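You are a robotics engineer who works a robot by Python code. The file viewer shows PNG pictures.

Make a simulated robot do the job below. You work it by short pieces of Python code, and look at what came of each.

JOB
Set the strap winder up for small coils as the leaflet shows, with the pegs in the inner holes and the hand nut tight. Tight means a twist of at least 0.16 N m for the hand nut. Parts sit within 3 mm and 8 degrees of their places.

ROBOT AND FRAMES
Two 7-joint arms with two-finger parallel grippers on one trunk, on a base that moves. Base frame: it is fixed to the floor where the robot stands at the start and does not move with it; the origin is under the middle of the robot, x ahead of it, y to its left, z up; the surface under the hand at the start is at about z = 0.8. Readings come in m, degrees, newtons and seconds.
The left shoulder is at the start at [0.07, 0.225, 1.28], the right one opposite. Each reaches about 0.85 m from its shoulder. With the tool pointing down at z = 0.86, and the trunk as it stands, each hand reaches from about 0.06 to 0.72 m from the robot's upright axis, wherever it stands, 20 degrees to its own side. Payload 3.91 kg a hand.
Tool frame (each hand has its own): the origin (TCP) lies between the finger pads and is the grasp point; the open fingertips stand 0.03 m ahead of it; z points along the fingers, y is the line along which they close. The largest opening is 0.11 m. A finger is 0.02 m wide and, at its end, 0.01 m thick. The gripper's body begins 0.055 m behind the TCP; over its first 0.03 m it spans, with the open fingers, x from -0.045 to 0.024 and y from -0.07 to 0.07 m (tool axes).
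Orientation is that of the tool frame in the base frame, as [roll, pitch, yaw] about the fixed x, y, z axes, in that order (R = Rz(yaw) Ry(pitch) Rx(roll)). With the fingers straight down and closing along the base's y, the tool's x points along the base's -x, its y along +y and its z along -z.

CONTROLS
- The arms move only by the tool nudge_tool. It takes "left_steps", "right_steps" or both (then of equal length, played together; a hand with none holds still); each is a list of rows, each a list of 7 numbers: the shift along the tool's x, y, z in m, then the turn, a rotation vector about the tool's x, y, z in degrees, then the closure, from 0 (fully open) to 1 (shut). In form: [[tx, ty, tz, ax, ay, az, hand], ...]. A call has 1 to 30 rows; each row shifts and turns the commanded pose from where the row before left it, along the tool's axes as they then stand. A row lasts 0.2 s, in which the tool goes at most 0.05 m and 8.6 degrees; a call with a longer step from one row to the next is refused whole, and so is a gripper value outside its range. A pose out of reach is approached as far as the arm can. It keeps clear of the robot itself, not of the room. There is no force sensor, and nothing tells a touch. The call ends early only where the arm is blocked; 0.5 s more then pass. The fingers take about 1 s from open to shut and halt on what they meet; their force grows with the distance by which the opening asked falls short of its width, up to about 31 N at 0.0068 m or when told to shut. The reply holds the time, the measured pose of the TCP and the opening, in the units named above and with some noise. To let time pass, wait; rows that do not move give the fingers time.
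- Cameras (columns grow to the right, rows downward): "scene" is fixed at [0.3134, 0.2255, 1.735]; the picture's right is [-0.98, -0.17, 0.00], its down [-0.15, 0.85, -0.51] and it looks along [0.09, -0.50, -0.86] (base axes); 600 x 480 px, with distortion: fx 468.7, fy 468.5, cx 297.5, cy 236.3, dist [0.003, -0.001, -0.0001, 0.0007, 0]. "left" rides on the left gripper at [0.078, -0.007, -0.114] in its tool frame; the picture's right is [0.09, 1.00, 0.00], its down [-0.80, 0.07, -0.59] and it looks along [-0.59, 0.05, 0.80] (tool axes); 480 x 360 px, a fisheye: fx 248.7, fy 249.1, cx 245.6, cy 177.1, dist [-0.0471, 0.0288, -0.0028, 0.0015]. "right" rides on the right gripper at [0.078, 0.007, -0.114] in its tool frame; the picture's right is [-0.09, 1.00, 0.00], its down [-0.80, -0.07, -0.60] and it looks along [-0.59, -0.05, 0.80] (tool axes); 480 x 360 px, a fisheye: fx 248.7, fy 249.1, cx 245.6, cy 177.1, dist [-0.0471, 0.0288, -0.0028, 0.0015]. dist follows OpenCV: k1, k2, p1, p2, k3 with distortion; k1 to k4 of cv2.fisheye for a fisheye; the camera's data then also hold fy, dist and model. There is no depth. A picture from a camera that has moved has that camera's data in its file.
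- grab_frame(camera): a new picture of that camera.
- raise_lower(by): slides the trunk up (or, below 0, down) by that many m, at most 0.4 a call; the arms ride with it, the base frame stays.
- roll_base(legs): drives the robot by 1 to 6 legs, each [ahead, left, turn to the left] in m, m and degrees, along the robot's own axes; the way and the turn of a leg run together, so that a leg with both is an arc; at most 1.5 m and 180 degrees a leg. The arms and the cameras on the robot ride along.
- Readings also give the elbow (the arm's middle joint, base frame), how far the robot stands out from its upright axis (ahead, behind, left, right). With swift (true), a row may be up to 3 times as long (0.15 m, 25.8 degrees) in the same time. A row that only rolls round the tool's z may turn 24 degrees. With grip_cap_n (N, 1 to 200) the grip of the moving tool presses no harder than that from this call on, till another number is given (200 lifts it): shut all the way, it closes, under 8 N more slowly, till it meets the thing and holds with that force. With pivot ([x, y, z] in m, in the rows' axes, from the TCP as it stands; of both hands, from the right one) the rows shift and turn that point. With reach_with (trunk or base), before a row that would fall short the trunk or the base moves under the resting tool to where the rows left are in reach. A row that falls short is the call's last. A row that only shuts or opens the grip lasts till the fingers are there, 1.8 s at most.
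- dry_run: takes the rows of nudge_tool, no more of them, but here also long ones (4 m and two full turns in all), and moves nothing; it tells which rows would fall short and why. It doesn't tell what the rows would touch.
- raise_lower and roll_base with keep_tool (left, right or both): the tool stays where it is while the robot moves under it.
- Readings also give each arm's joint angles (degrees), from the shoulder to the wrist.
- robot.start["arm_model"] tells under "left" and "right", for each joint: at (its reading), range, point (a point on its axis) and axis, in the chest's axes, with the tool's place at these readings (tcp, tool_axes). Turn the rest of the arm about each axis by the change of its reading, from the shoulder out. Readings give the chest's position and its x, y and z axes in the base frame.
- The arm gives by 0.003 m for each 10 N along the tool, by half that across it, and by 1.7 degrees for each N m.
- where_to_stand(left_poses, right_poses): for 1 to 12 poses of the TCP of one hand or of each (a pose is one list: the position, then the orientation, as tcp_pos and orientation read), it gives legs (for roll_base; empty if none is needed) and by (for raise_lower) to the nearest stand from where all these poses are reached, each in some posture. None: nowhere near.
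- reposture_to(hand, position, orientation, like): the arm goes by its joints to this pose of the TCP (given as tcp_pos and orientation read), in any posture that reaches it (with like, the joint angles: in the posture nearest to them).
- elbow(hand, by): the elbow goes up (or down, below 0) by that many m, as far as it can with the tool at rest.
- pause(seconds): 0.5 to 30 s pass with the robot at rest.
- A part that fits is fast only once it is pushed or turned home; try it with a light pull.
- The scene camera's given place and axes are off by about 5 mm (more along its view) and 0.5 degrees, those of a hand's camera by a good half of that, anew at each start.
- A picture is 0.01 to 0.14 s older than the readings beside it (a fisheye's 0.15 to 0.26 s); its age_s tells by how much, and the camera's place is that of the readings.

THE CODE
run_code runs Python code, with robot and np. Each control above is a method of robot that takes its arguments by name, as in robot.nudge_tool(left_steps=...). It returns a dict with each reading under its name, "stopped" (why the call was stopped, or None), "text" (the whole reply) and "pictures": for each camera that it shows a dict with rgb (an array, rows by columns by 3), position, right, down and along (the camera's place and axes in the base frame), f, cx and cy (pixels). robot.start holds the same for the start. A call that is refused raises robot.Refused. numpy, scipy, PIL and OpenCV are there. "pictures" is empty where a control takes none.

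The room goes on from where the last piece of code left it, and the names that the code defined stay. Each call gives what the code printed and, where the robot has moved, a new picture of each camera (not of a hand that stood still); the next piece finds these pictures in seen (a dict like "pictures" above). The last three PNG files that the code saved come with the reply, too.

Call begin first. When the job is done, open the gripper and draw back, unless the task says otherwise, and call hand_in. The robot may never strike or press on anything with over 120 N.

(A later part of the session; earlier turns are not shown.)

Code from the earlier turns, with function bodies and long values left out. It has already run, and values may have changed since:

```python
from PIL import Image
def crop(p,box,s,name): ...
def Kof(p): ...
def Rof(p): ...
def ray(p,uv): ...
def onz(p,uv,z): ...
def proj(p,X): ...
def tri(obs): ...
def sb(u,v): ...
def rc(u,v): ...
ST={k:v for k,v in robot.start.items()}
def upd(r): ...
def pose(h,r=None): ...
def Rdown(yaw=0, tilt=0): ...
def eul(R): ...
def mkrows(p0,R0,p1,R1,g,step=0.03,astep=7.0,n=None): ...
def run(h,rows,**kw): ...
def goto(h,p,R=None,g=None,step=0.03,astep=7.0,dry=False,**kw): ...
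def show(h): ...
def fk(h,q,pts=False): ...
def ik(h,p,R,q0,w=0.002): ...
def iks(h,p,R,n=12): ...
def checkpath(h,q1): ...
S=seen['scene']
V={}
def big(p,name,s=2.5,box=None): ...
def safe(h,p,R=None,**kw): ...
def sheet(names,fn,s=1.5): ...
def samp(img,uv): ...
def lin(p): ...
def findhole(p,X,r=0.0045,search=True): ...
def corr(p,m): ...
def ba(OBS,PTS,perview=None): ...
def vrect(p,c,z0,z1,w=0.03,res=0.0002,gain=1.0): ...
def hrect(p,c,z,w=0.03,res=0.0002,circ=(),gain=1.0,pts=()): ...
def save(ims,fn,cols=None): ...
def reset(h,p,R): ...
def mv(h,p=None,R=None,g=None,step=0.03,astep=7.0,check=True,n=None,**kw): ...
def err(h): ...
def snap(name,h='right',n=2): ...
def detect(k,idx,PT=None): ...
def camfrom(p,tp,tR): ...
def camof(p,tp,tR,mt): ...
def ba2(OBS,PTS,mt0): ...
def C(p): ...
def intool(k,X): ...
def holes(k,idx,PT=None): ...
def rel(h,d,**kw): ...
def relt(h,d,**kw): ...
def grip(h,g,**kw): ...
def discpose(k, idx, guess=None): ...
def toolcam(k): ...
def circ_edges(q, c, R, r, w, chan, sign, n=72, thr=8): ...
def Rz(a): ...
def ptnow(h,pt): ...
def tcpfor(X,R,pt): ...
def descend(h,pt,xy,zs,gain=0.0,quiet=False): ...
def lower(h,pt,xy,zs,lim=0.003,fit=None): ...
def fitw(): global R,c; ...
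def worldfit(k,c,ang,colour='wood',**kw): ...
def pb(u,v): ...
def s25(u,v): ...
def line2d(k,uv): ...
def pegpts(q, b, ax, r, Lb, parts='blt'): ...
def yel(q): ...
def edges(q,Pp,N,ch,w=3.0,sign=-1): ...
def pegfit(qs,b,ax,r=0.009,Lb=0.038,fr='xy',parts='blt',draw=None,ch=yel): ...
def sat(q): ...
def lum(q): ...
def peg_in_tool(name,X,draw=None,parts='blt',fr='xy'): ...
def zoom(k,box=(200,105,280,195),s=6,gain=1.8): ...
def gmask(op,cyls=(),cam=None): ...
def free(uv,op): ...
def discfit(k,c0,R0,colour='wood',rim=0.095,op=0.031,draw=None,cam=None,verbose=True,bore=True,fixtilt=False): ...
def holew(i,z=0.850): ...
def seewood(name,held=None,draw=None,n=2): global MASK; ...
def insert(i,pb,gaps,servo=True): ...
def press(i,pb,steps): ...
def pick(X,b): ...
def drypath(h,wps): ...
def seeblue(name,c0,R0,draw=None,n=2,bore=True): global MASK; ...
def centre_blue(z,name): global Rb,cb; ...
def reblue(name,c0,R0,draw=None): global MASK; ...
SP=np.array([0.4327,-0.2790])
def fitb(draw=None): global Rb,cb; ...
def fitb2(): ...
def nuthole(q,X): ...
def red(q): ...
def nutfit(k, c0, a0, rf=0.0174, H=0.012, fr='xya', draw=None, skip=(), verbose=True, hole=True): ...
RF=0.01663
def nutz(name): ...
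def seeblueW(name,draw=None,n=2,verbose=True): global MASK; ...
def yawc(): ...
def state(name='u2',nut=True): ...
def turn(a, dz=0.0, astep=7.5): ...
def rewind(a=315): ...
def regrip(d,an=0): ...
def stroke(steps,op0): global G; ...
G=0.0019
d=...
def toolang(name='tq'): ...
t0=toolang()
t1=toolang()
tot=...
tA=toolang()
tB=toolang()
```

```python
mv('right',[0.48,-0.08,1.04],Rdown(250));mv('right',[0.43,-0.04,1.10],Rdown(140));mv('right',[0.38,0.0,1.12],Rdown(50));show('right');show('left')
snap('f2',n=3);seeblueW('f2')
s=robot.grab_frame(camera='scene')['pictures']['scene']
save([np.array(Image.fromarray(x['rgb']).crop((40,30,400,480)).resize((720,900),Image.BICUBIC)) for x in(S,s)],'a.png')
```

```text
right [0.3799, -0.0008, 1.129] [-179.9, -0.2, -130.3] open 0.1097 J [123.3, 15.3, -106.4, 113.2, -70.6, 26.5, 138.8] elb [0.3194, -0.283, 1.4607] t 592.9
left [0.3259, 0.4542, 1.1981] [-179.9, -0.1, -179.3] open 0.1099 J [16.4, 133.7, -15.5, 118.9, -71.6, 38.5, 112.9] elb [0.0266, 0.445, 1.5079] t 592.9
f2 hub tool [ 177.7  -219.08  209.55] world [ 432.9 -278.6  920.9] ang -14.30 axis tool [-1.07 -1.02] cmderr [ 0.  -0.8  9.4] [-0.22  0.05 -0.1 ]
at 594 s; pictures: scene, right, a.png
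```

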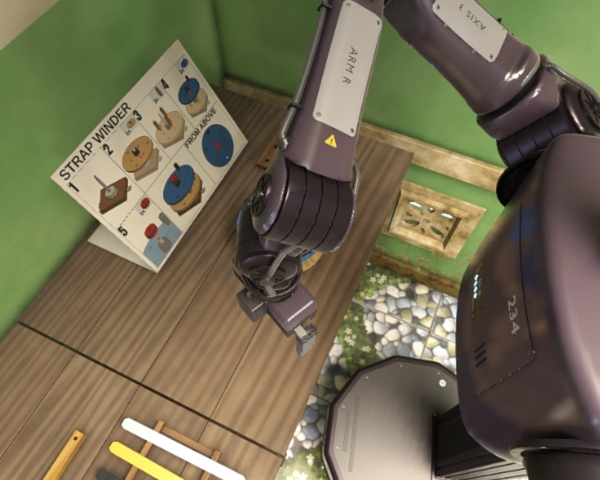

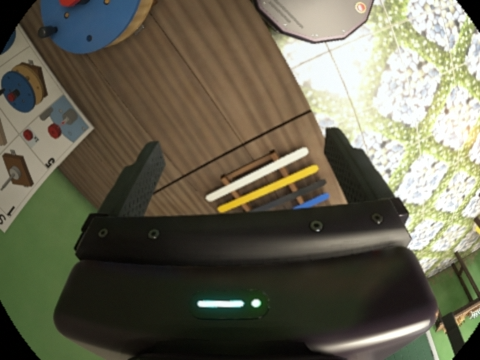

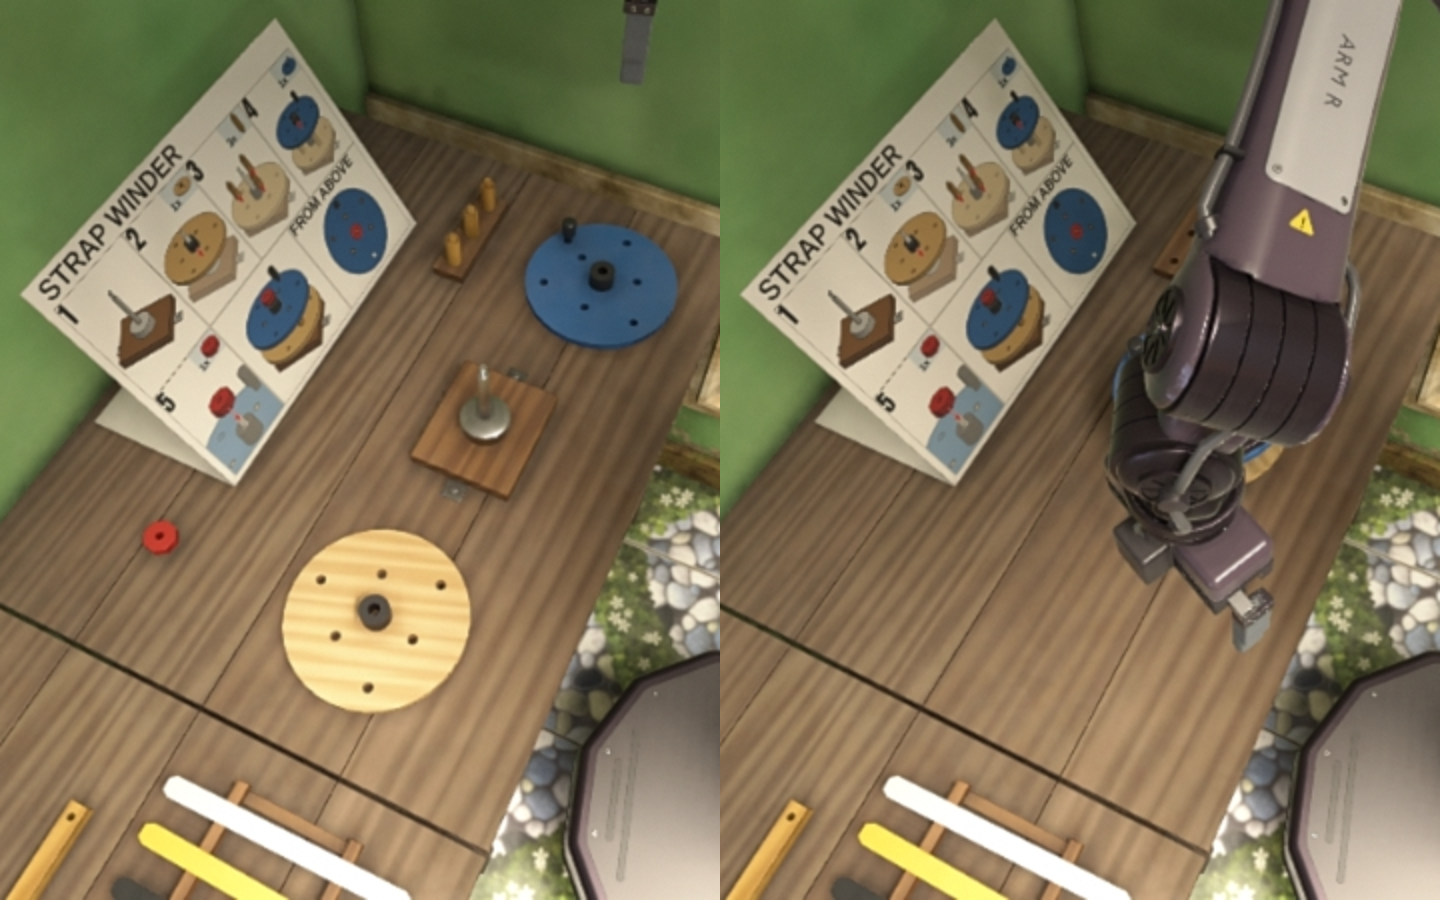

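Request:
hand_in()

```text
Handed in.
```

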